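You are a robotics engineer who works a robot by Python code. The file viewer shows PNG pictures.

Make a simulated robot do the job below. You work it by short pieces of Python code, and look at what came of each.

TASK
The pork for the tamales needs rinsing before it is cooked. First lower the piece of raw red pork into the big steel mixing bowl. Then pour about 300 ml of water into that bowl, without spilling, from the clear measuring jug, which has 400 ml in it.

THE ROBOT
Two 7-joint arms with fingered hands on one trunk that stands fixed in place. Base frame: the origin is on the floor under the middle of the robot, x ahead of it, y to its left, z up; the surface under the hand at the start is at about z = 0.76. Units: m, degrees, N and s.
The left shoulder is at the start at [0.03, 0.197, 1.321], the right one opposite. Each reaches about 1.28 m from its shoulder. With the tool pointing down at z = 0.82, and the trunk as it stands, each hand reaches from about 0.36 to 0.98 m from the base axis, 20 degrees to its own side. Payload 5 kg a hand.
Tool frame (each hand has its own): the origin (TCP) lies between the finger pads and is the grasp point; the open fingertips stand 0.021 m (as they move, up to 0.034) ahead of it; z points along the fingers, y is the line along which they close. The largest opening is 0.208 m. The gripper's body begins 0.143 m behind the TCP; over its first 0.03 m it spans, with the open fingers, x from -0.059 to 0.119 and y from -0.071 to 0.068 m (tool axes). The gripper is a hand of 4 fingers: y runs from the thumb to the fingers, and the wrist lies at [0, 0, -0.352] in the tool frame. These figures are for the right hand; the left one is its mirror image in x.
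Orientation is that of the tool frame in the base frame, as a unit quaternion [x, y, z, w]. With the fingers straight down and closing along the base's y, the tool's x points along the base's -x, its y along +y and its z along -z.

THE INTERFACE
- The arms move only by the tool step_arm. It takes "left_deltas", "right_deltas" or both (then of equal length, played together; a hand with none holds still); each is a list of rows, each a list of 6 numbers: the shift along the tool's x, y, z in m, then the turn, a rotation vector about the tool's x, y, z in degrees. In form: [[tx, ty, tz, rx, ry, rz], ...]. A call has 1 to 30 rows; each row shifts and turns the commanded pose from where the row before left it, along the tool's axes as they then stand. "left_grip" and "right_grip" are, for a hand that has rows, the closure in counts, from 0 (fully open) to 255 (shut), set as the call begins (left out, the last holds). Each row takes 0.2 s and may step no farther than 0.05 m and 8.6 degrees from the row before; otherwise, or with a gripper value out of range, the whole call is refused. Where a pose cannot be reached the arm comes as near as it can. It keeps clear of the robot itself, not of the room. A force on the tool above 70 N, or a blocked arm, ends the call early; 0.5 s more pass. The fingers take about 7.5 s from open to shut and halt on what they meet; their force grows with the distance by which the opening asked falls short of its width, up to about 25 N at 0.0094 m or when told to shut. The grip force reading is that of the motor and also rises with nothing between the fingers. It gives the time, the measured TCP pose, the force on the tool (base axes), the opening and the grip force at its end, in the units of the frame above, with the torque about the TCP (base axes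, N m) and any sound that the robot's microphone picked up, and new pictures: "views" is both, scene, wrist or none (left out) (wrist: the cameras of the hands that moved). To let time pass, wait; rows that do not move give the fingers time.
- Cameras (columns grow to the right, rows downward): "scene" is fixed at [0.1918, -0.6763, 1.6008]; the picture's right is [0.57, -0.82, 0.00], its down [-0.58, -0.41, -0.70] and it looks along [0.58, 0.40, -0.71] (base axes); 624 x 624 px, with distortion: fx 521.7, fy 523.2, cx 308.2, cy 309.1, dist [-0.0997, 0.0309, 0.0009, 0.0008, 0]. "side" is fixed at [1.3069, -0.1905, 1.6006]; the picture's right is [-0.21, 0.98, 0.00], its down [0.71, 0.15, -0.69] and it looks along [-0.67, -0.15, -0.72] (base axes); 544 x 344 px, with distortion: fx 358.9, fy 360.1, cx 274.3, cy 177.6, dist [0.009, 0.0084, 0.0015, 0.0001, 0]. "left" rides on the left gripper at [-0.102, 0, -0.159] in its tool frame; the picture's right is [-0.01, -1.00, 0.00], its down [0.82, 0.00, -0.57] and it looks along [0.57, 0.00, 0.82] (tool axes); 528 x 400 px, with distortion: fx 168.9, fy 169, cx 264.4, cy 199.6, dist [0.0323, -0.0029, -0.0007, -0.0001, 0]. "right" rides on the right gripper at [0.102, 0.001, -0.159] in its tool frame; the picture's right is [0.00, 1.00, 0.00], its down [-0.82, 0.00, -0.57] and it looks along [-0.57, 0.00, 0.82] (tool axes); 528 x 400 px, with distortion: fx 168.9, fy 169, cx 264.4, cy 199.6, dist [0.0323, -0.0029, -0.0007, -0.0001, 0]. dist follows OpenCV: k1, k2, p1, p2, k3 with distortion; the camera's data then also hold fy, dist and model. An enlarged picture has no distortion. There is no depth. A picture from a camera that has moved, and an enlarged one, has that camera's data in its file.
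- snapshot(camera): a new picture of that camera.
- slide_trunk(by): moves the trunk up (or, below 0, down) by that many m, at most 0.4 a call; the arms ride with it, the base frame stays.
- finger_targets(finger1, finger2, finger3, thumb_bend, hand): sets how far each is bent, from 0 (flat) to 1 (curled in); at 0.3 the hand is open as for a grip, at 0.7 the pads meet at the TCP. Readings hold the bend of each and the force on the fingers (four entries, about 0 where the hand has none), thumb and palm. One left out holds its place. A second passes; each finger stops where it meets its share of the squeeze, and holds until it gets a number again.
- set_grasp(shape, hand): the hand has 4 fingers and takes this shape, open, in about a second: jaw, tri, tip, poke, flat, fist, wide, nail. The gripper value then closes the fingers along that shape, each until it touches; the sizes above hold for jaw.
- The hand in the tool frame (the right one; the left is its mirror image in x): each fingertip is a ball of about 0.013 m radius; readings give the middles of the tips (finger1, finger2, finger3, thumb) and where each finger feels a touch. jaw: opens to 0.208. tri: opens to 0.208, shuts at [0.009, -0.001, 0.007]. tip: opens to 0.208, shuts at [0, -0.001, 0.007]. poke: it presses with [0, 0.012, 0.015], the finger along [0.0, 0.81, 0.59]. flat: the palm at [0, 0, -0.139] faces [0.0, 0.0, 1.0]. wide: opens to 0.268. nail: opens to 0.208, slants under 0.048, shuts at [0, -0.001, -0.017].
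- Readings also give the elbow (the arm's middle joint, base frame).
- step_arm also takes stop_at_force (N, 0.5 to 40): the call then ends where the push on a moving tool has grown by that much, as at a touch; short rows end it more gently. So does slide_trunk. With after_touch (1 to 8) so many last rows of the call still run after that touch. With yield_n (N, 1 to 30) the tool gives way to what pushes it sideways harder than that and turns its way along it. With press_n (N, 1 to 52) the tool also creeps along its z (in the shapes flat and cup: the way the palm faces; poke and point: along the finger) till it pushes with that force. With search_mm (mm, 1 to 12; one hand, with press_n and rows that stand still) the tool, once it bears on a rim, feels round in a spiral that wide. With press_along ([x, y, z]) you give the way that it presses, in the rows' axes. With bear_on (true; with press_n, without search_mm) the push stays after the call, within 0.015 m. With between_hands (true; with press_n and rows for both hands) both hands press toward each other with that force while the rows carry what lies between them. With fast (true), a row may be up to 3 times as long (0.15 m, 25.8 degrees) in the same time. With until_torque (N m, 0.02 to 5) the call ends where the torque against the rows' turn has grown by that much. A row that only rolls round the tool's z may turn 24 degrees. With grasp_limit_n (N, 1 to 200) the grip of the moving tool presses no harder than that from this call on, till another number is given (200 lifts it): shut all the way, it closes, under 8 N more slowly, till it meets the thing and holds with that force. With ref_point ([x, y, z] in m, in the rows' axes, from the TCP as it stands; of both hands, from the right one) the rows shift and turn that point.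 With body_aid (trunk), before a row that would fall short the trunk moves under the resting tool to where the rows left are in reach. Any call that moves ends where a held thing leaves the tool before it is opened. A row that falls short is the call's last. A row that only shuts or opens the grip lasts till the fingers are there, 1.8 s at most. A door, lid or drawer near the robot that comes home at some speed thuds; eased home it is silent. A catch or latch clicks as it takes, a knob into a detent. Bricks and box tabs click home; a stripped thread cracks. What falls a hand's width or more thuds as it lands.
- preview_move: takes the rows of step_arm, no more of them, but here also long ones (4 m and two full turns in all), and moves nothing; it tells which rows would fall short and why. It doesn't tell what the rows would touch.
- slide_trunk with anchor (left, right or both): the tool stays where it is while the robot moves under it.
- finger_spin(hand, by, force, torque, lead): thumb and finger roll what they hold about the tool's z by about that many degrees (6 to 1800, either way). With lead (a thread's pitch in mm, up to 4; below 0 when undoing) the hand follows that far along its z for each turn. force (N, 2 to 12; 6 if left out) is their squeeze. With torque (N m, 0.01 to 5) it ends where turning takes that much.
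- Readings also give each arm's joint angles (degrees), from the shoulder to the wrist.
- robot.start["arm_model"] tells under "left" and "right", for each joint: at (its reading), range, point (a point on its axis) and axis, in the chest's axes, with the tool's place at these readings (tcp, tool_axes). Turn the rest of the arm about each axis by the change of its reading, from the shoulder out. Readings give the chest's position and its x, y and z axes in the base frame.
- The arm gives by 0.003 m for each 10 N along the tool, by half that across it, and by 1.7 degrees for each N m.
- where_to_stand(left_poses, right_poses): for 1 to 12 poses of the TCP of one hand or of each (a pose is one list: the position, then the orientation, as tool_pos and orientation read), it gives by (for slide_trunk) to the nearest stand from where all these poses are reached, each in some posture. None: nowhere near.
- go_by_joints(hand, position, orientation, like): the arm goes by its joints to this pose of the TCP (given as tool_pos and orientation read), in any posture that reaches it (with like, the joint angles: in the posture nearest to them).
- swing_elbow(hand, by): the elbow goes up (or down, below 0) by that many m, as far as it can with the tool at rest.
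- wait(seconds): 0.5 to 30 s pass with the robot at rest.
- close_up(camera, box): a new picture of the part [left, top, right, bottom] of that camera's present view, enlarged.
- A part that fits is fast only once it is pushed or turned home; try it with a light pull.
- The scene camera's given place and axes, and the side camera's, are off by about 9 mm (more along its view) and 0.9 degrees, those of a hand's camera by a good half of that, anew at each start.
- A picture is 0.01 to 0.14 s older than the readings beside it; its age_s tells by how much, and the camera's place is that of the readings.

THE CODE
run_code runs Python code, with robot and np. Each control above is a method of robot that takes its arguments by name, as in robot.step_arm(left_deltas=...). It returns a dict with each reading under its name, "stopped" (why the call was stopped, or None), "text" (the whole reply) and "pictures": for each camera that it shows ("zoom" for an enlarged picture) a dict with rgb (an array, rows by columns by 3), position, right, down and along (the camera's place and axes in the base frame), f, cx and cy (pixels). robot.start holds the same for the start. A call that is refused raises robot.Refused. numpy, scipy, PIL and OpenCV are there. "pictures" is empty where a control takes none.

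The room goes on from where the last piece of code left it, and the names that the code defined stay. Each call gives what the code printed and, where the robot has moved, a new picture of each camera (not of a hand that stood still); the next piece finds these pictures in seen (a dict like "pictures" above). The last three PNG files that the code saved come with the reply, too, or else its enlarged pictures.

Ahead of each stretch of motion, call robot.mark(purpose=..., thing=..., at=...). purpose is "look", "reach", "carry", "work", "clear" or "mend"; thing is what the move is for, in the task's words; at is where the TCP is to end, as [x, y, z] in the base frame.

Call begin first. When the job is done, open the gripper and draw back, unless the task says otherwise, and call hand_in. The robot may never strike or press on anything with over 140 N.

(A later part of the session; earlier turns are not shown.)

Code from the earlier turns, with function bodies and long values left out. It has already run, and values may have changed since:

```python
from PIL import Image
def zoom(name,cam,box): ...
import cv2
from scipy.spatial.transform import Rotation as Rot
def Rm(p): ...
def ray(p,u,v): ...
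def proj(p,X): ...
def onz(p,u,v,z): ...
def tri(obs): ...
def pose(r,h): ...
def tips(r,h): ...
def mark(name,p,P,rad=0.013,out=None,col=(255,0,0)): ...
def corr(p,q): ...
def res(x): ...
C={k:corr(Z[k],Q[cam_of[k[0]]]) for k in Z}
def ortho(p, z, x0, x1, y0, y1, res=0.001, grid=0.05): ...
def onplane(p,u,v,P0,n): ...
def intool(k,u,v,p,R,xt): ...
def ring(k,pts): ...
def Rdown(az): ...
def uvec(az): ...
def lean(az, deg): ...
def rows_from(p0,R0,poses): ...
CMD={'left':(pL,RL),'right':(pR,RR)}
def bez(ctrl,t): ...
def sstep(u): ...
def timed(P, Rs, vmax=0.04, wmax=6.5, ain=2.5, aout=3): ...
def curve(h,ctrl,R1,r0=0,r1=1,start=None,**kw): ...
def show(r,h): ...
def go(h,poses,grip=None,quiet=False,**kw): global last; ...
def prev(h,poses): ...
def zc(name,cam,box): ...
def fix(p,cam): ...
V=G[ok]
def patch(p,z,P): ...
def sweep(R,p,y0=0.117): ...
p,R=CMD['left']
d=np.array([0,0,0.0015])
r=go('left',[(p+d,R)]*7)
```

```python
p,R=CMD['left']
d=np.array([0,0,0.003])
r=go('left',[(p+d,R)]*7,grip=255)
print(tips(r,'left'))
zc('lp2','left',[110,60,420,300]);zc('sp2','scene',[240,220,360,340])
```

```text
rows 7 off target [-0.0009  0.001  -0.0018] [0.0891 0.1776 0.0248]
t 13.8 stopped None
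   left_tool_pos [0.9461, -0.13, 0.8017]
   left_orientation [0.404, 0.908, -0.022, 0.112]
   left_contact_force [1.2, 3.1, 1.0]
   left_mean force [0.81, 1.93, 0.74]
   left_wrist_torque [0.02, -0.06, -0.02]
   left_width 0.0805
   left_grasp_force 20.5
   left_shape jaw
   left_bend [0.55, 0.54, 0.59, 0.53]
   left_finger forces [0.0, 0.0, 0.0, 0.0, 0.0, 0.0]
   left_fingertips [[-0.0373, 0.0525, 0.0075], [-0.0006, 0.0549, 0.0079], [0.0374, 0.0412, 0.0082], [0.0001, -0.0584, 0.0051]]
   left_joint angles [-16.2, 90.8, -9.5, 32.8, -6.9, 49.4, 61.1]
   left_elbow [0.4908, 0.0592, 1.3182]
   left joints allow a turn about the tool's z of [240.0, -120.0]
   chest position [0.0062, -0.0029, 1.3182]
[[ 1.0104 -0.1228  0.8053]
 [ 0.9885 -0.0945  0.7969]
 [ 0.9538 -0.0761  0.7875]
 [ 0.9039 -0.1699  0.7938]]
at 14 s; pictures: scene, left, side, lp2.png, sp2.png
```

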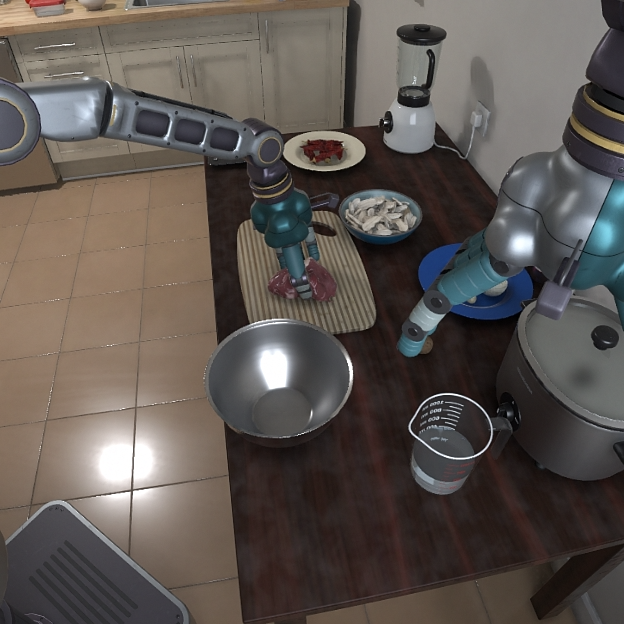

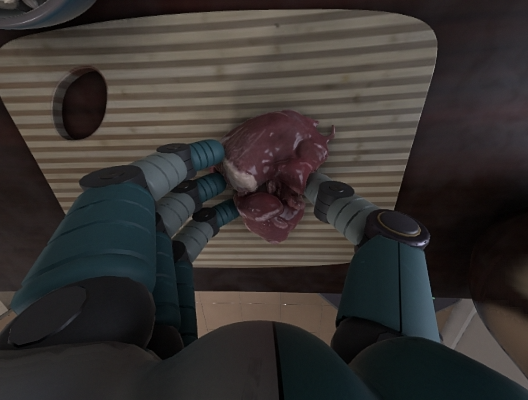

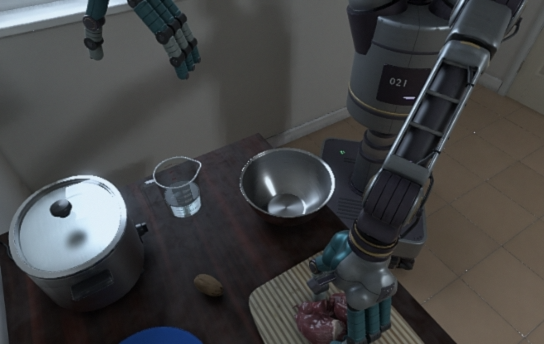

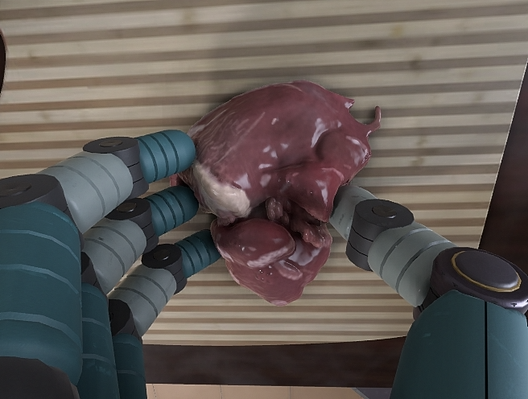

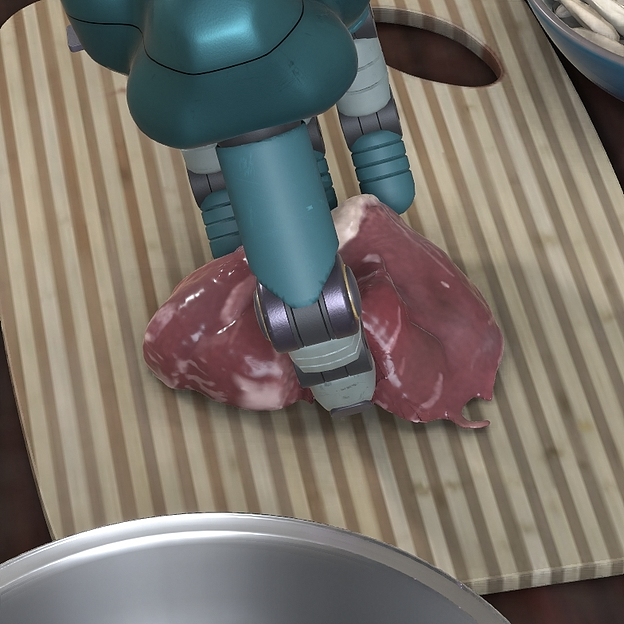

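```python
bc=np.array([0.6305,-0.3057])
robot.mark(purpose='carry',thing='piece of raw red pork',at=[0.631,-0.305,0.81])
p,R=CMD['left']
r=go('left',curve('left',[p+[0,0,.03],p+[-.008,-.002,.06]],R,vmax=.015,aout=1.5))
zc('lp2','left',[110,60,420,300]);zc('sp2','scene',[230,190,370,330]);zc('dp2','side',[270,255,410,344])
```

```text
rows 6 off target [ 0.001   0.0016 -0.0073] [0.0761 0.1802 0.1288]
t 15.4 stopped stopped in row 6 (left hand): the held thing left the tool; the commanded pose is now the measured one
   left_tool_pos [0.94, -0.1314, 0.8562]
   left_orientation [0.403, 0.908, -0.022, 0.112]
   left_contact_force [0.7, 0.1, -0.5]
   left_wrist_torque [-0.08, 0.05, -0.03]
   left_width 0.0421
   left_grasp_force 0.1
   left_shape jaw
   left_bend [0.61, 0.61, 0.66, 0.61]
   left_finger forces [0.0, 0.1, 0.0, 0.1, 0.1, 0.0]
   left_fingertips [[-0.0368, 0.0354, 0.0076], [0.0003, 0.0363, 0.008], [0.0374, 0.0232, 0.0084], [0.0, -0.0376, 0.006]]
   left_joint angles [-18.3, 83.7, -9.8, 41.2, -6.8, 48.5, 62.1]
   left_elbow [0.4884, 0.0664, 1.3787]
   left joints allow a turn about the tool's z of [250.0, -120.0]
   chest position [0.0065, -0.0032, 1.3181]
at 17 s; pictures: scene, left, side, lp2.png, sp2.png, dp2.png
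```

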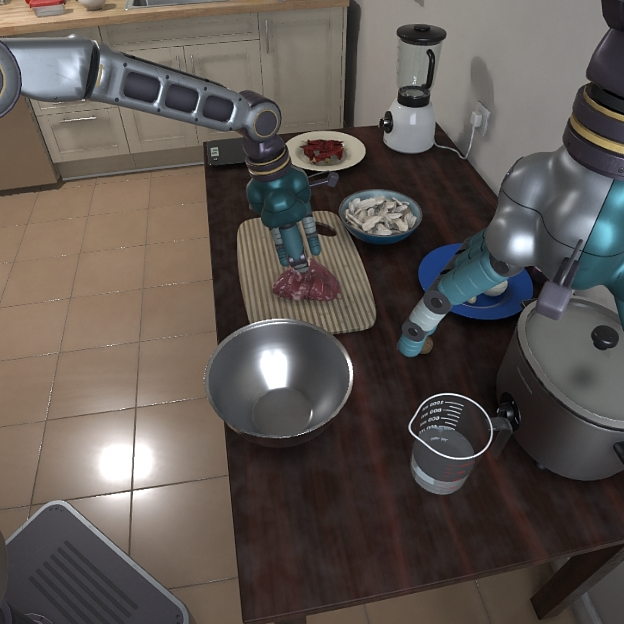

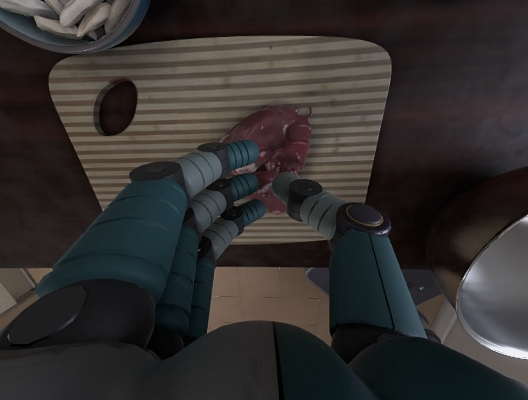

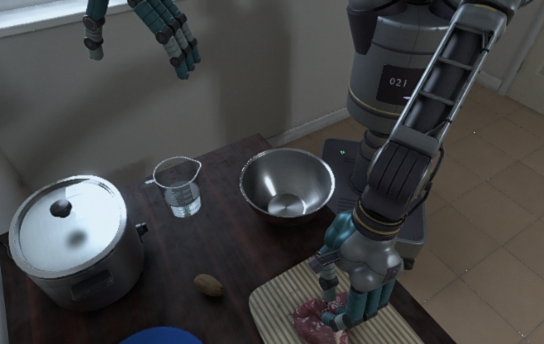

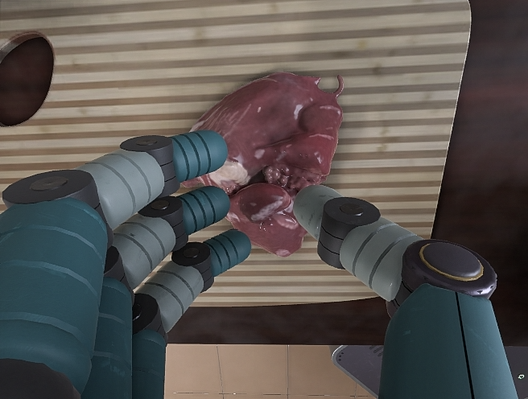

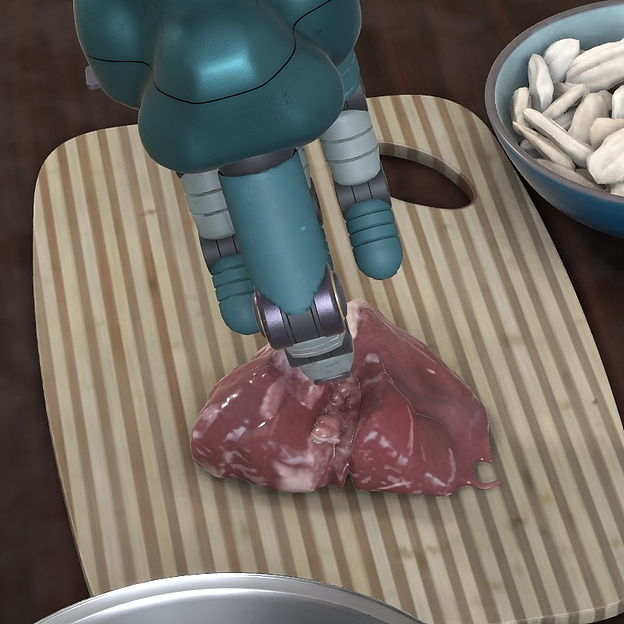

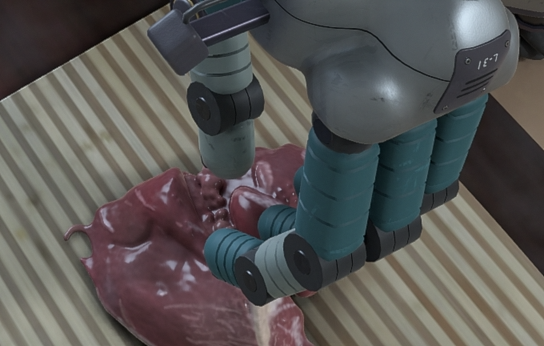

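```python
from scipy.ndimage import gaussian_filter as gf, median_filter
xs=np.arange(1.04,.87,-.0005);ys=np.arange(-.05,-.235,-.0005);XX,YY=np.meshgrid(xs,ys,indexing='ij')
def samp(p,z):
    c=(np.stack([XX,YY,np.full_like(XX,z)],-1)-p['position'])@Rm(p).T
    u=(p['f']*c[...,0]/c[...,2]+p['cx']).astype(np.float32);v=(p['f']*c[...,1]/c[...,2]+p['cy']).astype(np.float32)
    a=cv2.remap(np.log(p['rgb'].astype(np.float32)+8),u,v,cv2.INTER_LINEAR);return gf(a[...,0]*.5+a[...,1]*.5,1)
def ncc(a,b,sg=7):
    a=a-gf(a,sg);b=b-gf(b,sg);return gf(a*b,sg)/np.sqrt(gf(a*a,sg)*gf(b*b,sg)+1e-7)
zs=np.arange(.76,.835,.001)
sc=np.array([(lambda a,b,c:ncc(a,b)+.7*ncc(a,c)+.4*ncc(b,c))(samp(C['lp'],z),samp(C['dp'],z),samp(C['sp'],z)) for z in zs])
H=zs[gf(sc,(1,3,3)).argmax(0)]
im=cv2.resize(ortho(C['lp'],0.795,0.87,1.04,-0.235,-0.05,0.0005,1),None,fx=2.4,fy=2.4)
for i in range(10,H.shape[0],16):
    for j in range(10,H.shape[1],16):
        cv2.putText(im,'%d'%round((H[i,j]-.768)*1000),(int(j*2.4)-8,int(i*2.4)+4),0,.42,(0,255,255),1)
Image.fromarray(im).save('h.png')
r=robot.snapshot(camera='left');print(r['text'])
zc('sp3','scene',[255,235,355,335]);zc('lp3','left',[190,85,340,225])
```

```text
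taken
at 17 s; pictures: h.png, sp3.png, lp3.png
```

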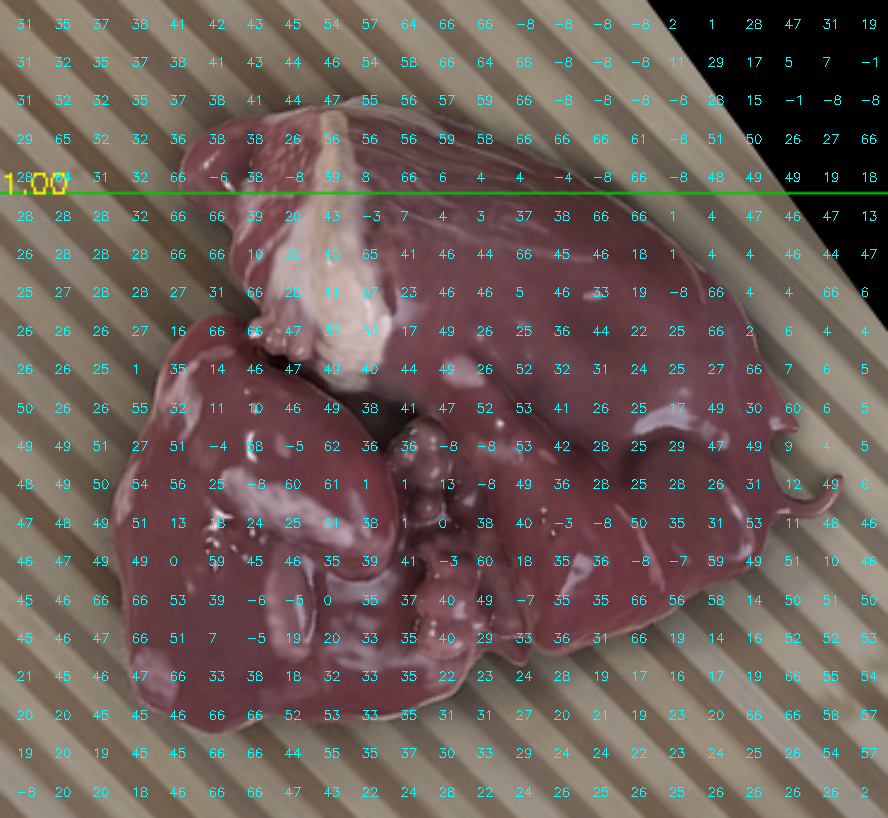

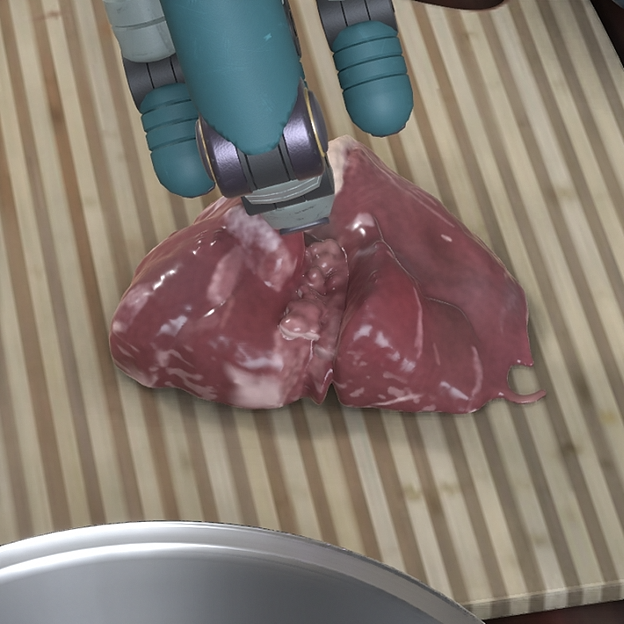

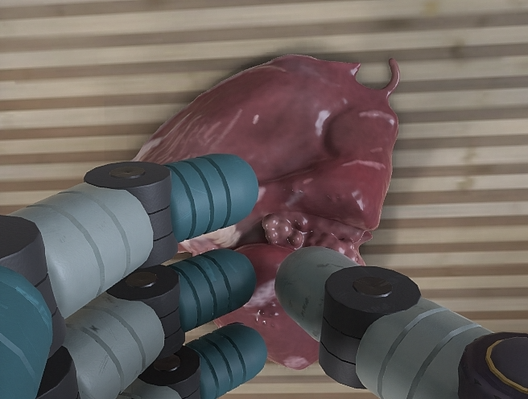

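```python
A=np.array([onz(C['sp'],u,v,z) for u,v,z in[(521,439,.77),(366,246,.808),(454,274,.794),(128,305,.7935),(298,420,.775),(447,450,.775),(378,163,.798)]])
B=np.array([onz(C['sp3'],u,v,z) for u,v,z in[(543,393,.77),(364,222,.808),(446,238,.794),(122,322,.7935),(320,403,.775),(470,413,.775),(347,139,.798)]])
Rp,e=Rot.align_vectors(np.c_[(B-B.mean(0))[:,:2],np.zeros(7)],np.c_[(A-A.mean(0))[:,:2],np.zeros(7)])
print(np.degrees(Rp.as_rotvec()),e);T=lambda X:Rp.apply(X-A.mean(0))+B.mean(0)
print(T(A)-B,'centre',T(np.array([.9485,-.136,.786])))
V0=V.copy();V=T(V0)
def sweep(R,p,y0=0.117):
    Vt=R.inv().apply(V-p);out=[]
    for xt,sg in((-.037,1),(0,1),(.037,1),(0,-1)):
        for y in np.arange(y0,0,-.001):
            c=np.array([xt,sg*y,.008 if sg>0 else .0055]);d=np.linalg.norm(Vt-c,axis=1)
            if d.min()<0.0135:
                n=c-Vt[d<0.018].mean(0);n/=np.linalg.norm(n)
                out.append((round(float(sg*y),3),(p+R.apply(c)).round(3),n.round(2)));break
    return out
pc=T(np.array([.947,-.136,.797]))
for az in(50,58,66,74,82):
    R=lean(183,2.5)*Rdown(az);print(az)
    for o in sweep(R,pc):print('  ',o)
```

```text
[ 0.      0.     11.0046] 0.007842260453849005
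[[-0.0004 -0.0004  0.    ]
 [-0.0019  0.0015  0.    ]
 [-0.0015 -0.0001  0.    ]
 [ 0.0057  0.0007  0.    ]
 [-0.0003 -0.0012 -0.    ]
 [ 0.0009 -0.0027  0.    ]
 [-0.0024  0.0022 -0.    ]] centre [ 0.9479 -0.148   0.786 ]
50
   (0.079, array([ 1.026, -0.112,  0.793]), array([-0.59,  0.72, -0.37]))
   (0.088, array([ 1.003, -0.081,  0.792]), array([ 0.33,  0.75, -0.57]))
   (0.058, array([ 0.956, -0.08 ,  0.79 ]), array([ 0.42,  0.86, -0.28]))
   (-0.069, array([ 0.902, -0.201,  0.789]), array([ 0.31, -0.93, -0.2 ]))
58
   (0.081, array([ 1.021, -0.099,  0.792]), array([-0.49,  0.81, -0.33]))
   (0.08, array([ 0.989, -0.08 ,  0.791]), array([ 0.57,  0.74, -0.34]))
   (0.059, array([ 0.947, -0.079,  0.789]), array([ 0.35,  0.89, -0.3 ]))
   (-0.074, array([ 0.908, -0.211,  0.79 ]), array([ 0.32, -0.92, -0.24]))
66
   (0.083, array([ 1.014, -0.088,  0.792]), array([-0.3 ,  0.82, -0.5 ]))
   (0.069, array([ 0.975, -0.085,  0.79 ]), array([ 0.59,  0.75, -0.28]))
   (0.062, array([ 0.938, -0.077,  0.789]), array([ 0.17,  0.93, -0.32]))
   (-0.076, array([ 0.916, -0.218,  0.79 ]), array([ 0.23, -0.92, -0.32]))
74
   (0.08, array([ 1.004, -0.082,  0.792]), array([-0.03,  0.82, -0.57]))
   (0.068, array([ 0.966, -0.083,  0.79 ]), array([-0.18,  0.95, -0.25]))
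   (0.066, array([ 0.929, -0.075,  0.788]), array([ 0.09,  0.94, -0.32]))
   (-0.08, array([ 0.925, -0.225,  0.79 ]), array([ 0.44, -0.82, -0.38]))
82
   (0.075, array([ 0.994, -0.079,  0.791]), array([ 0.15,  0.89, -0.43]))
   (0.069, array([ 0.956, -0.08 ,  0.79 ]), array([-0.1 ,  0.95, -0.28]))
   (0.071, array([ 0.92 , -0.073,  0.788]), array([ 0.16,  0.93, -0.32]))
   (-0.087, array([ 0.935, -0.234,  0.791]), array([ 0.27, -0.91, -0.31]))
at 17 s; pictures: none, as the robot has not moved
```

```python
CMD['left']=pose(last,'left');CMD['right']=pose(last,'right')
p,R=CMD['left']
lp_=curve('left',[p+[-.02,.01,.12],[.78,.12,1.08],[.62,.30,1.10]],Rdown(75),ain=1.5)
Rg=lean(183,2.5)*Rdown(62);pg=np.array([.9465,-.1485,.797])
p,R=CMD['right']
rp_=curve('right',[p+[.15,.22,-.02],pg+[-.02,0,.30],pg+[-.003,0,.10],pg+[0,0,.012]],Rg,r1=.8,ain=3,aout=5)
n=max(len(lp_),len(rp_));lp_+=[lp_[-1]]*(n-len(lp_));rp_=[CMD['right']]*(n-len(rp_))+rp_
a=dict(left_deltas=rows_from(*CMD['left'],lp_),right_deltas=rows_from(*CMD['right'],rp_))
t=robot.preview_move(**a)['text'];print(n,t)
for l,q in zip(lp_,rp_):print(l[0],q[0],round(np.linalg.norm(l[0]-q[0]),2))
if t.startswith('every'):
    robot.mark(purpose='mend',thing='piece of raw red pork',at=list(map(float,pg)))
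    r=last=robot.step_arm(**a,left_grip=0,right_grip=28)
    show(r,'right');print(r['left_tool_pos'],r['right_tool_pos']-rp_[-1][0]);print(tips(r,'right'))
    CMD['left']=lp_[-1];CMD['right']=rp_[-1]
    zc('rp','right',[110,60,420,300]);zc('sp2','scene',[240,220,360,340]);zc('dp2','side',[270,255,410,344])
```

```text
25 every row is in reach
left fingertips at the last pose, as now bent (base frame): [[0.659, 0.304, 1.092], [0.623, 0.313, 1.092], [0.586, 0.319, 1.091], [0.615, 0.281, 1.095]]
right fingertips at the last pose, as now bent (base frame): [[0.968, -0.028, 0.803], [1.001, -0.046, 0.805], [1.033, -0.063, 0.806], [0.89, -0.253, 0.802]]
[ 0.9375 -0.1295  0.8688] [ 0.605  -0.6612  1.1851] 0.7
[ 0.9259 -0.1158  0.9031] [ 0.6156 -0.6455  1.1835] 0.67
[ 0.9106 -0.0946  0.932 ] [ 0.6333 -0.6191  1.1805] 0.64
[ 0.8935 -0.0696  0.9565] [ 0.6542 -0.5874  1.1762] 0.61
[ 0.8752 -0.0425  0.9776] [ 0.6749 -0.5557  1.1711] 0.58
[ 0.8561 -0.0142  0.9962] [ 0.6955 -0.5241  1.1651] 0.56
[0.8363 0.015  1.0127] [ 0.7158 -0.4925  1.1582] 0.54
[0.8159 0.0447 1.0275] [ 0.736  -0.461   1.1501] 0.53
[0.7949 0.0748 1.0407] [ 0.756  -0.4298  1.1409] 0.52
[0.7735 0.105  1.0526] [ 0.7757 -0.3988  1.1303] 0.51
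[0.7515 0.1354 1.0632] [ 0.7952 -0.3683  1.1182] 0.51
[0.7289 0.1657 1.0726] [ 0.8144 -0.3382  1.1044] 0.51
[0.7059 0.196  1.0808] [ 0.8332 -0.3089  1.0886] 0.52
[0.6822 0.2261 1.0878] [ 0.8515 -0.2806  1.0706] 0.53
[0.6578 0.2559 1.0937] [ 0.8691 -0.2536  1.0502] 0.55
[0.637  0.2805 1.0975] [ 0.8858 -0.2283  1.0269] 0.57
[0.6243 0.2952 1.0994] [ 0.9012 -0.2053  1.0005] 0.58
[0.62 0.3  1.1 ] [ 0.915  -0.1855  0.971 ] 0.58
[0.62 0.3  1.1 ] [ 0.9267 -0.1695  0.9383] 0.58
[0.62 0.3  1.1 ] [ 0.9358 -0.158   0.9031] 0.59
[0.62 0.3  1.1 ] [ 0.9416 -0.1516  0.8698] 0.6
[0.62 0.3  1.1 ] [ 0.9445 -0.1492  0.8433] 0.61
[0.62 0.3  1.1 ] [ 0.9458 -0.1486  0.8243] 0.62
[0.62 0.3  1.1 ] [ 0.9464 -0.1485  0.8128] 0.62
[0.62 0.3  1.1 ] [ 0.9465 -0.1485  0.809 ] 0.63
t 23.3 stopped None
   right_tool_pos [0.9459, -0.1486, 0.8128]
   right_orientation [0.243, 0.97, 0.006, 0.02]
   right_contact_force [0.5, -0.3, -0.1]
   right_wrist_torque [-0.01, -0.06, 0.02]
   right_width 0.1828
   right_grasp_force 0.0
   right_shape jaw
   right_bend [0.35, 0.35, 0.35, 0.35]
   right_finger forces [0.0, 0.0, 0.0, 0.1, 0.0, 0.0]
   right_fingertips [[0.0371, 0.1053, 0.0082], [-0.0004, 0.1051, 0.0081], [-0.037, 0.1051, 0.0082], [0.0002, -0.108, 0.0059]]
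   right_joint angles [-0.7, 85.0, -4.6, 31.3, -17.5, 62.1, -53.9]
   right_elbow [0.5099, -0.1942, 1.3209]
   right joints allow a turn about the tool's z of [240.0, -120.0]
   chest position [0.0056, 0.0001, 1.319]
[0.6195, 0.3008, 1.1017] [-0.0006 -0.0001  0.0038]
[[ 0.9631 -0.0382  0.8055]
 [ 0.9961 -0.0561  0.807 ]
 [ 1.0283 -0.0733  0.8082]
 [ 0.8951 -0.2437  0.8046]]
at 23 s; pictures: scene, right, left, side, rp.png, sp2.png, dp2.png
```

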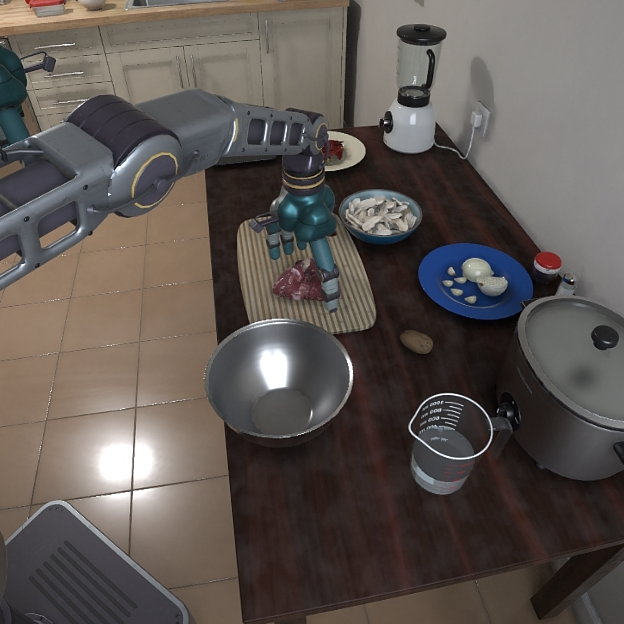

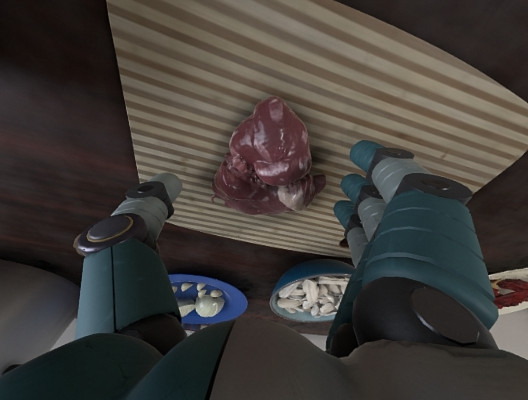

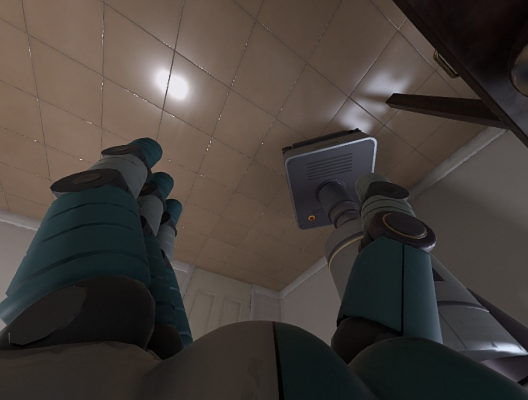

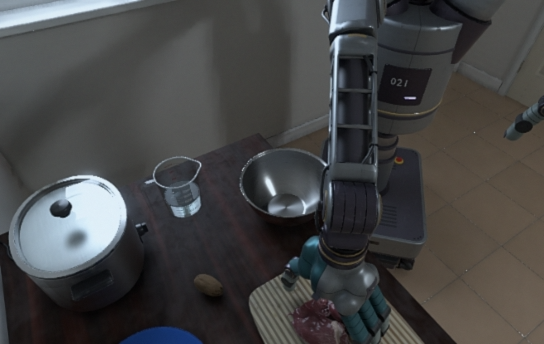

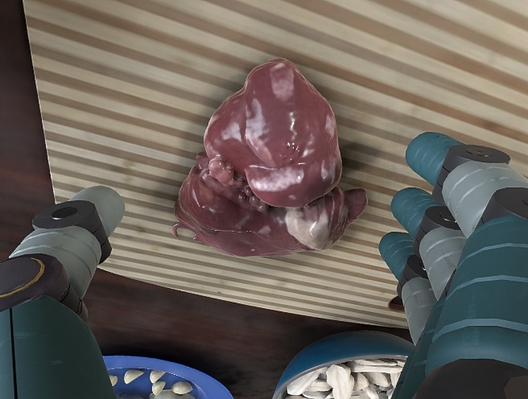

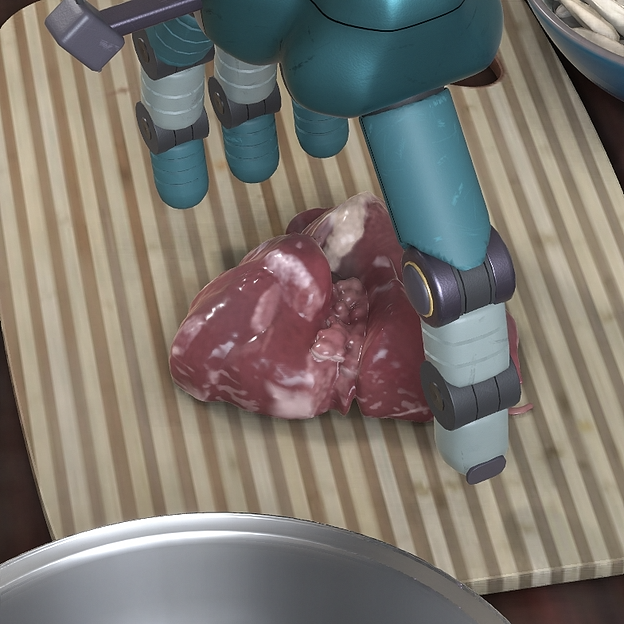

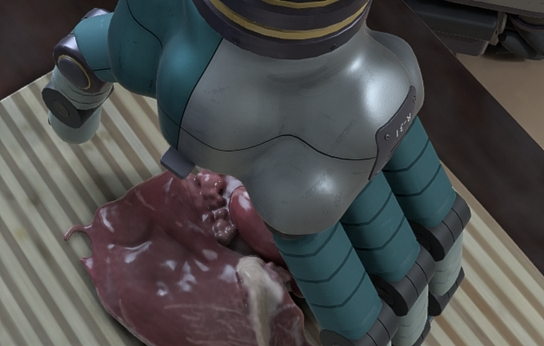

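```python
CMD['right']=pose(last,'right');p,R=CMD['right']
dz=np.cumsum([4,4,3,2,1.5,1.5,1.5,1.5,1.5,1.5,1.5,1.5,-2])/1000
r=go('right',[(p-[0,0,d],R) for d in dz],grip=55,stop_at_force=3,after_touch=1)
print(tips(r,'right'))
```

```text
rows 13 off target [-0.0016  0.0013  0.0061] [0.0278 0.1111 0.0007]
t 26.4 stopped None
   right_tool_pos [0.9443, -0.1473, 0.7959]
   right_orientation [0.243, 0.97, 0.006, 0.019]
   right_contact_force [0.1, 0.1, -0.2]
   right_wrist_torque [0.02, -0.05, 0.0]
   right_width 0.1629
   right_grasp_force 0.0
   right_shape jaw
   right_bend [0.39, 0.39, 0.39, 0.39]
   right_finger forces [0.1, 0.1, 0.0, 0.1, 0.0, 0.0]
   right_fingertips [[0.0359, 0.0942, 0.007], [-0.0002, 0.0933, 0.0081], [-0.0373, 0.0943, 0.0074], [0.0004, -0.097, 0.0061]]
   right_joint angles [-0.3, 87.0, -4.5, 29.3, -17.5, 62.2, -54.2]
   right_elbow [0.5073, -0.1926, 1.3036]
   right joints allow a turn about the tool's z of [230.0, -120.0]
   chest position [0.0057, 0.0002, 1.319]
[[ 0.9573 -0.0473  0.7897]
 [ 0.9887 -0.0651  0.7898]
 [ 1.0219 -0.0817  0.7917]
 [ 0.8985 -0.2326  0.7878]]
at 26 s; pictures: scene, right, side
```

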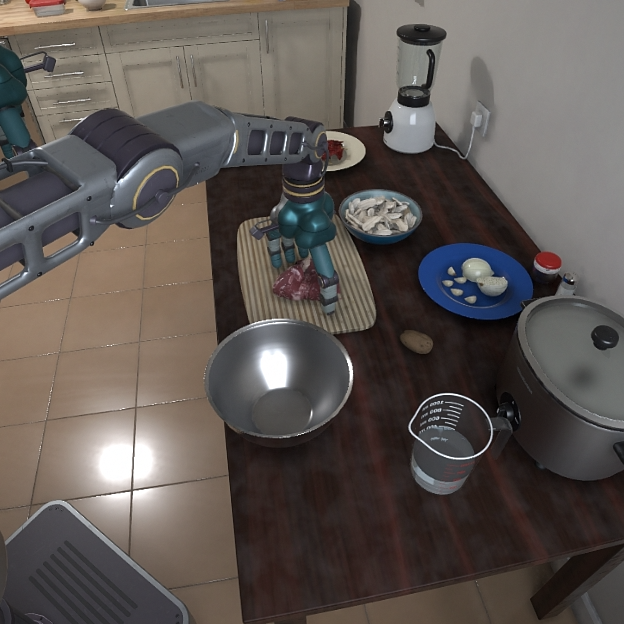

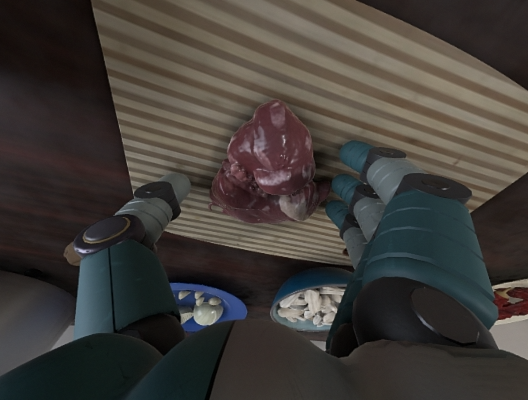

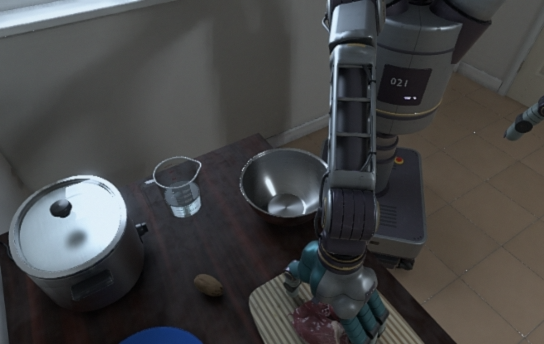

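```python
print(last['text'][:200],'...',last['text'][-300:])
CMD['right']=pose(last,'right');p,R=CMD['right']
r=go('right',[(p,R)]*10,grip=255,grasp_limit_n=17)
print(tips(r,'right'))
zc('rp','right',[130,70,400,280]);zc('sp2','scene',[240,220,360,340]);zc('dp2','side',[270,255,410,344])
```

```text
t: 26.4
left_tool_pos: [0.6196, 0.3008, 1.1016]
left_orientation: [0.132, 0.991, -0.001, 0.002]
left_contact_force: [-0.2, 0.1, -0.7]
left_wrist_torque: [0.01, 0.0, 0.0]
left_width: 0.2073
left_grasp_ ... ow: [0.5073, -0.1926, 1.3036]
right joints allow a turn about the tool's z of: [230.0, -120.0]
a touch in row 10; it went on from row 13
trunk travel left (down, up): [-0.173, 0.317]
chest position: [0.0057, 0.0002, 1.319]
chest axes: [[1.0, 0.0, -0.0047], [0.0, 1.0, -0.0005], [0.0047, 0.0005, 1.0]]
rows 10 off target [ 0.0018 -0.0003 -0.0009] [-0.0278 -0.1111 -0.0007]
t 32.3 stopped None
   right_tool_pos [0.9461, -0.1476, 0.795]
   right_orientation [0.243, 0.97, 0.006, 0.02]
   right_contact_force [0.3, 1.8, 1.3]
   right_mean force [0.59, 1.63, 0.3]
   right_wrist_torque [0.08, -0.01, -0.02]
   right_width 0.0871
   right_grasp_force 17.4
   right_shape jaw
   right_bend [0.58, 0.55, 0.51, 0.52]
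   right_finger forces [0.1, 0.0, 0.0, 0.0, 0.0, 0.1]
   right_fingertips [[0.0366, 0.0447, 0.0077], [-0.0005, 0.0522, 0.0082], [-0.0367, 0.0613, 0.008], [-0.0008, -0.0627, 0.0046]]
   right_joint angles [-0.2, 87.1, -4.5, 28.9, -17.4, 62.3, -54.3]
   right_elbow [0.5082, -0.1904, 1.3055]
   right joints allow a turn about the tool's z of [230.0, -120.0]
   chest position [0.0058, 0.0003, 1.319]
[[ 0.9352 -0.0909  0.7869]
 [ 0.9715 -0.1018  0.7879]
 [ 1.0076 -0.1108  0.7896]
 [ 0.9175 -0.2033  0.7891]]
at 32 s; pictures: scene, right, side, rp.png, sp2.png, dp2.png
```

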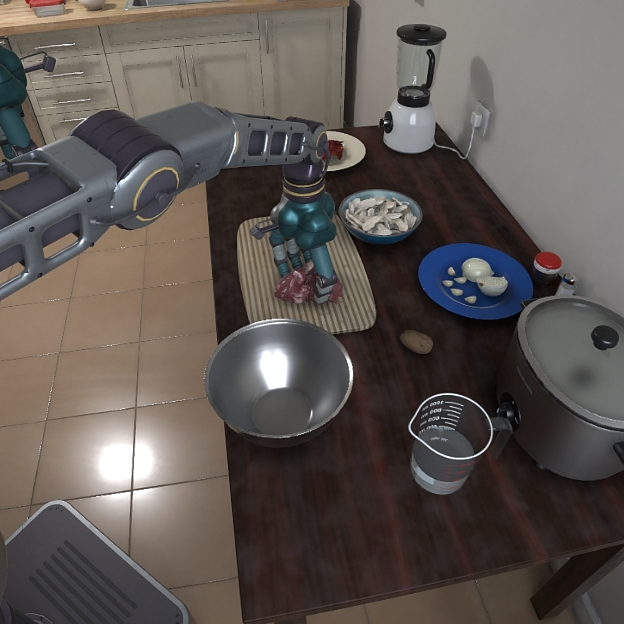

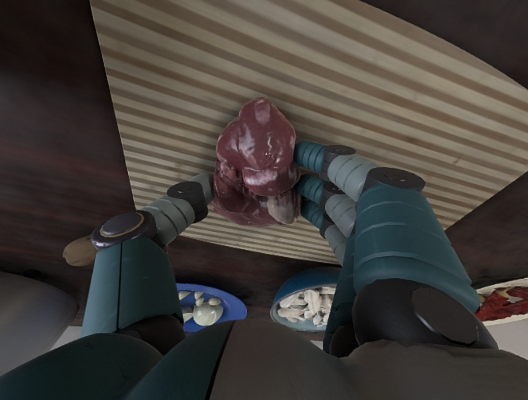

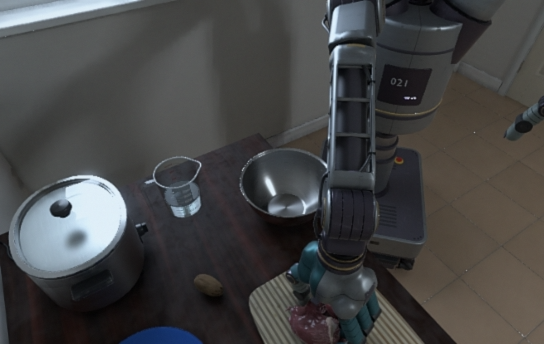

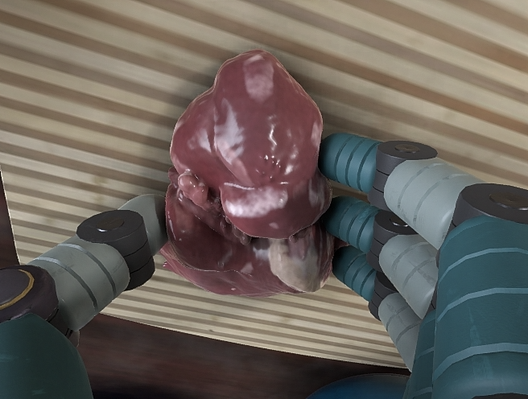

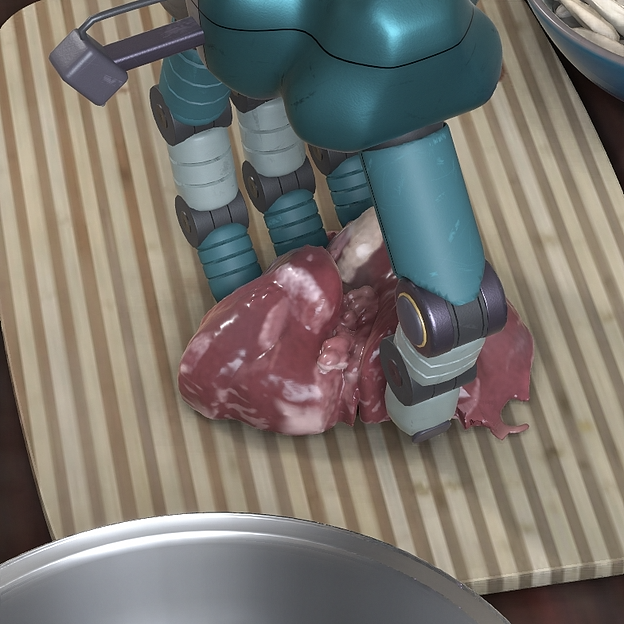

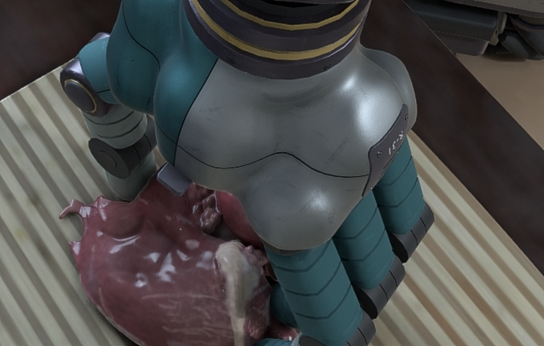

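```python
robot.mark(purpose='carry',thing='piece of raw red pork',at=[0.631,-0.305,0.81])
CMD['right']=pose(last,'right');p,R=CMD['right']
dz=np.cumsum([2,3,4,5,6,6,4,0,0,0])/1000
r=go('right',[(p+[-.1*d,0,d],R) for d in dz])
zc('rp','right',[130,70,400,280]);zc('sp2','scene',[240,220,360,340]);zc('dp2','side',[270,255,410,344])
```

```text
rows 10 off target [-0.0003  0.0004  0.0046] [-0.1389 -0.0833 -0.003 ]
t 34.8 stopped None
   right_tool_pos [0.9428, -0.1472, 0.8296]
   right_orientation [0.243, 0.97, 0.005, 0.021]
   right_contact_force [0.0, 1.1, 4.3]
   right_mean force [-0.49, -0.78, 2.53]
   right_wrist_torque [0.0, 0.0, -0.03]
   right_width 0.0496
   right_grasp_force 16.9
   right_shape jaw
   right_bend [0.66, 0.63, 0.59, 0.59]
   right_finger forces [0.0, 0.1, 0.1, 0.0, 0.1, 0.0]
   right_fingertips [[0.0376, 0.0258, 0.0072], [0.0002, 0.0317, 0.0067], [-0.0368, 0.0408, 0.0082], [0.0005, -0.0386, 0.0045]]
   right_joint angles [-1.3, 82.3, -4.7, 34.9, -17.5, 61.3, -53.3]
   right_elbow [0.5108, -0.1973, 1.3407]
   right joints allow a turn about the tool's z of [240.0, -120.0]
   chest position [0.0055, 0.0004, 1.319]
at 35 s; pictures: scene, right, side, rp.png, sp2.png, dp2.png
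```

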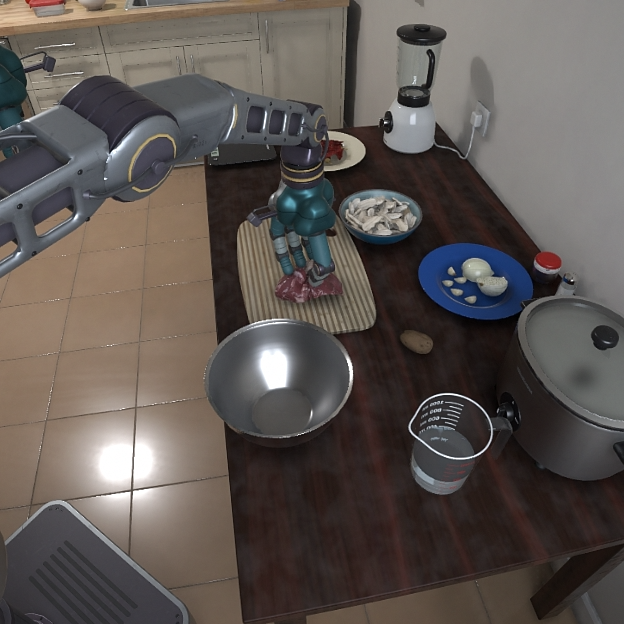

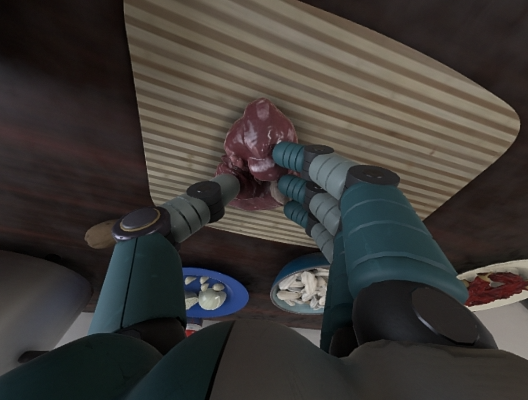

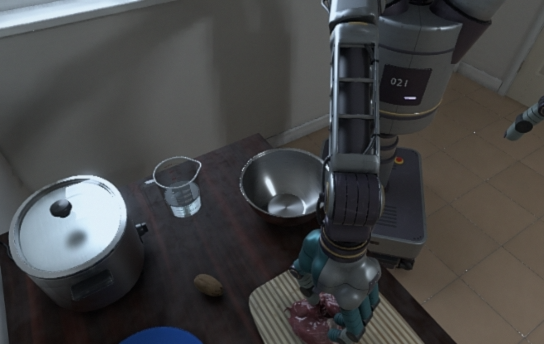

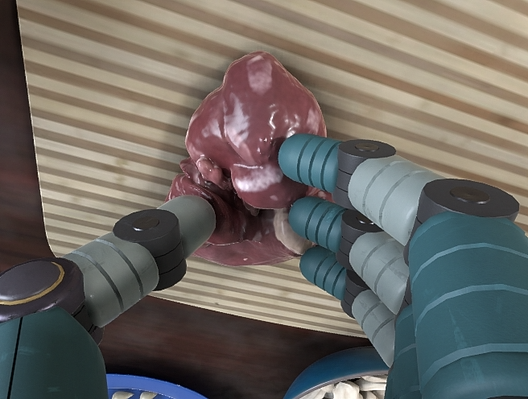

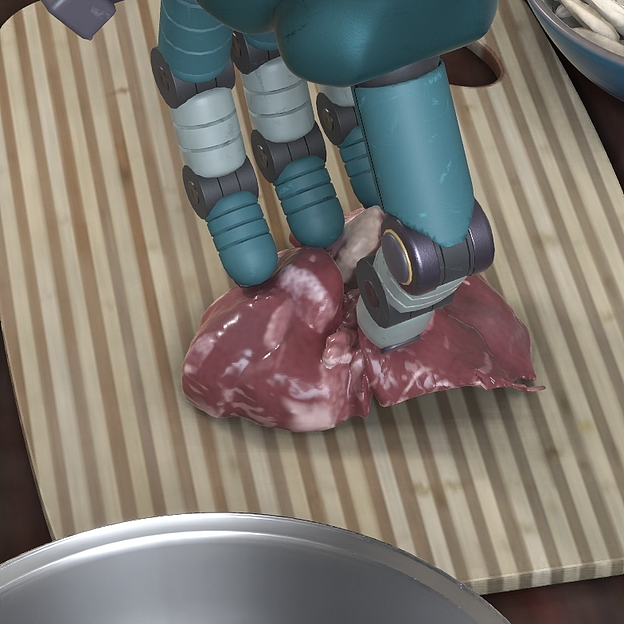

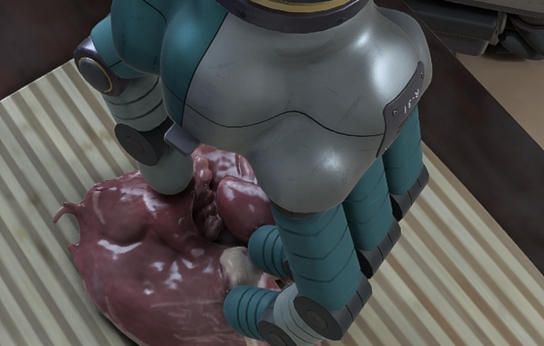

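```python
for i in range(2):
    r=last=robot.wait(seconds=0.5)
    print(r['t'],r['stopped'],[r.get('right_'+k) for k in('tool_pos','contact_force','mean force','wrist_torque','width','grasp_force','fingertips')])
zc('rp','right',[170,80,370,240]);zc('sp2','scene',[255,235,355,335]);zc('dp2','side',[270,255,410,344])
```

```text
35.3 None [[0.9435, -0.1472, 0.8302], [0.2, 1.8, 5.8], [0.22, 1.19, 5.42], [0.0, -0.01, -0.07], 0.0419, 16.7, [[0.0373, 0.0213, 0.0079], [0.0001, 0.0272, 0.0071], [-0.0373, 0.0373, 0.0087], [0.0001, -0.0362, 0.0031]]]
35.8 None [[0.9424, -0.1464, 0.8306], [0.3, 2.5, 6.6], [0.61, 2.18, 6.65], [0.0, -0.01, -0.08], 0.0369, 16.6, [[0.0363, 0.0178, 0.008], [0.0006, 0.0254, 0.0063], [-0.0366, 0.0342, 0.008], [-0.0008, -0.0317, 0.0031]]]
at 36 s; pictures: scene, right, side, rp.png, sp2.png, dp2.png
```

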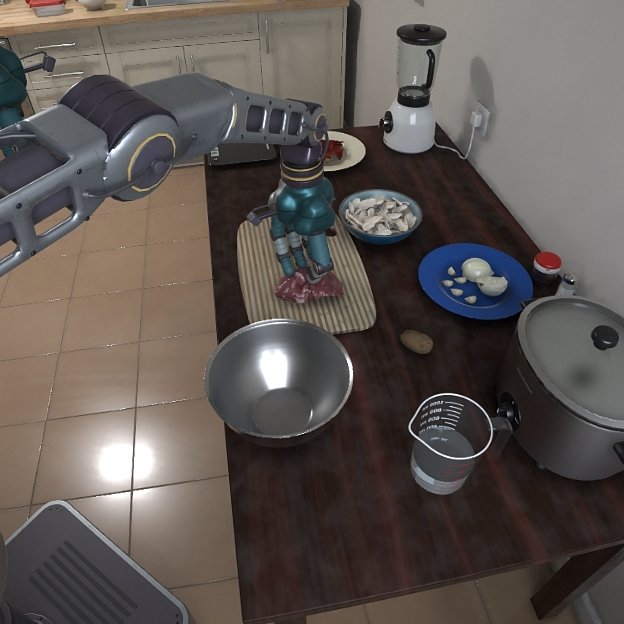

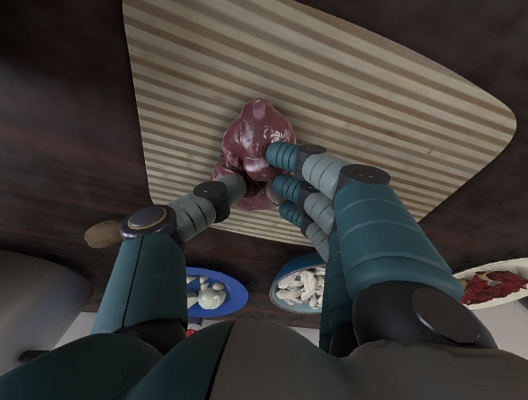

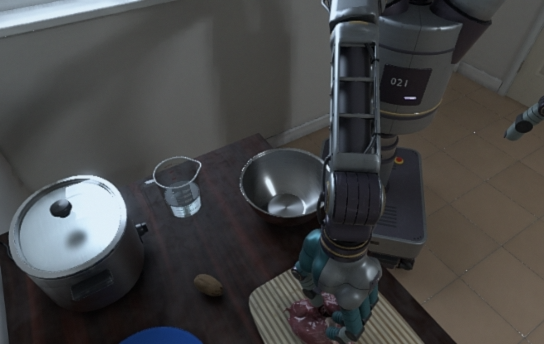

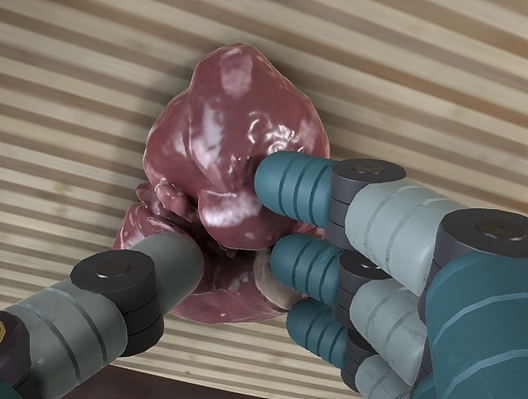

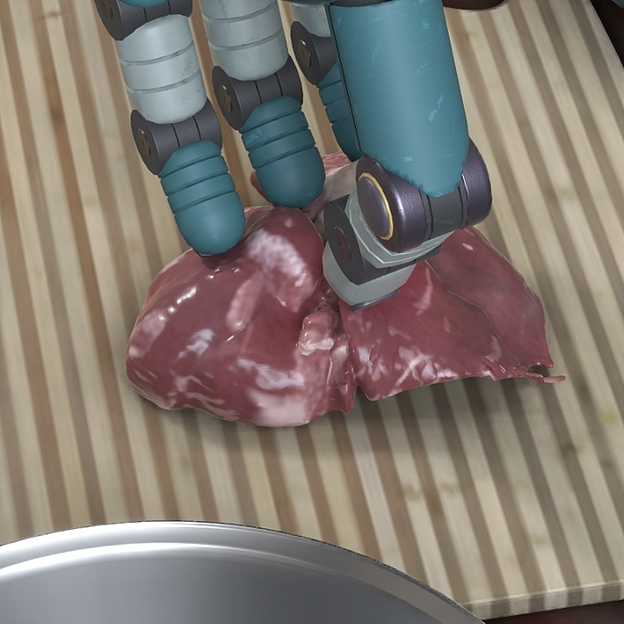

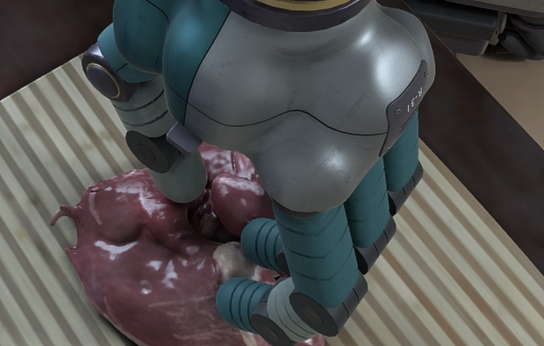

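```python
def brief(r,h='right'):
    print(r['t'],r['stopped'],'z',r[h+'_tool_pos'][2],'F',r.get(h+'_mean force',r[h+'_contact_force']),'T',r[h+'_wrist_torque'],'w',r[h+'_width'],'g',r[h+'_grasp_force'],[t[1] for t in r[h+'_fingertips']],r[h+'_finger forces'])
r=last=robot.step_arm(right_deltas=[[0]*6],right_grip=218);brief(r)
for i in range(4):
    r=last=robot.wait(seconds=0.5);brief(r)
zc('rp','right',[170,80,370,240]);zc('sp2','scene',[255,235,355,335])
```

```text
38.1 None z 0.8331 F [0.23, 0.56, 0.95] T [-0.04, -0.04, -0.02] w 0.0309 g 0.1 [0.0278, 0.0276, 0.0303, -0.0302] [0.1, 0.1, 0.0, 0.0, 0.0, 0.0]
38.6 None z 0.8332 F [0.28, -0.24, 0.51] T [-0.02, -0.02, -0.02] w 0.0315 g 0.1 [0.0278, 0.0276, 0.0286, -0.0302] [0.1, 0.0, 0.0, 0.0, 0.0, 0.0]
39.1 None z 0.8332 F [0.02, 0.11, -0.07] T [-0.01, 0.02, 0.01] w 0.0309 g 0.3 [0.0278, 0.0276, 0.0278, -0.0302] [0.0, 0.0, 0.0, 0.0, 0.1, 0.0]
39.7 None z 0.8332 F [0.03, 0.42, 0.38] T [0.01, 0.01, 0.01] w 0.0308 g 0.1 [0.0278, 0.0276, 0.0278, -0.0302] [0.0, 0.0, 0.0, 0.0, 0.0, 0.1]
40.2 None z 0.8333 F [0.88, 0.25, 0.52] T [-0.01, -0.01, 0.04] w 0.0306 g 0.0 [0.0278, 0.0276, 0.0278, -0.0302] [0.0, 0.0, 0.0, 0.1, 0.0, 0.0]
at 40 s; pictures: scene, right, side, rp.png, sp2.png
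```

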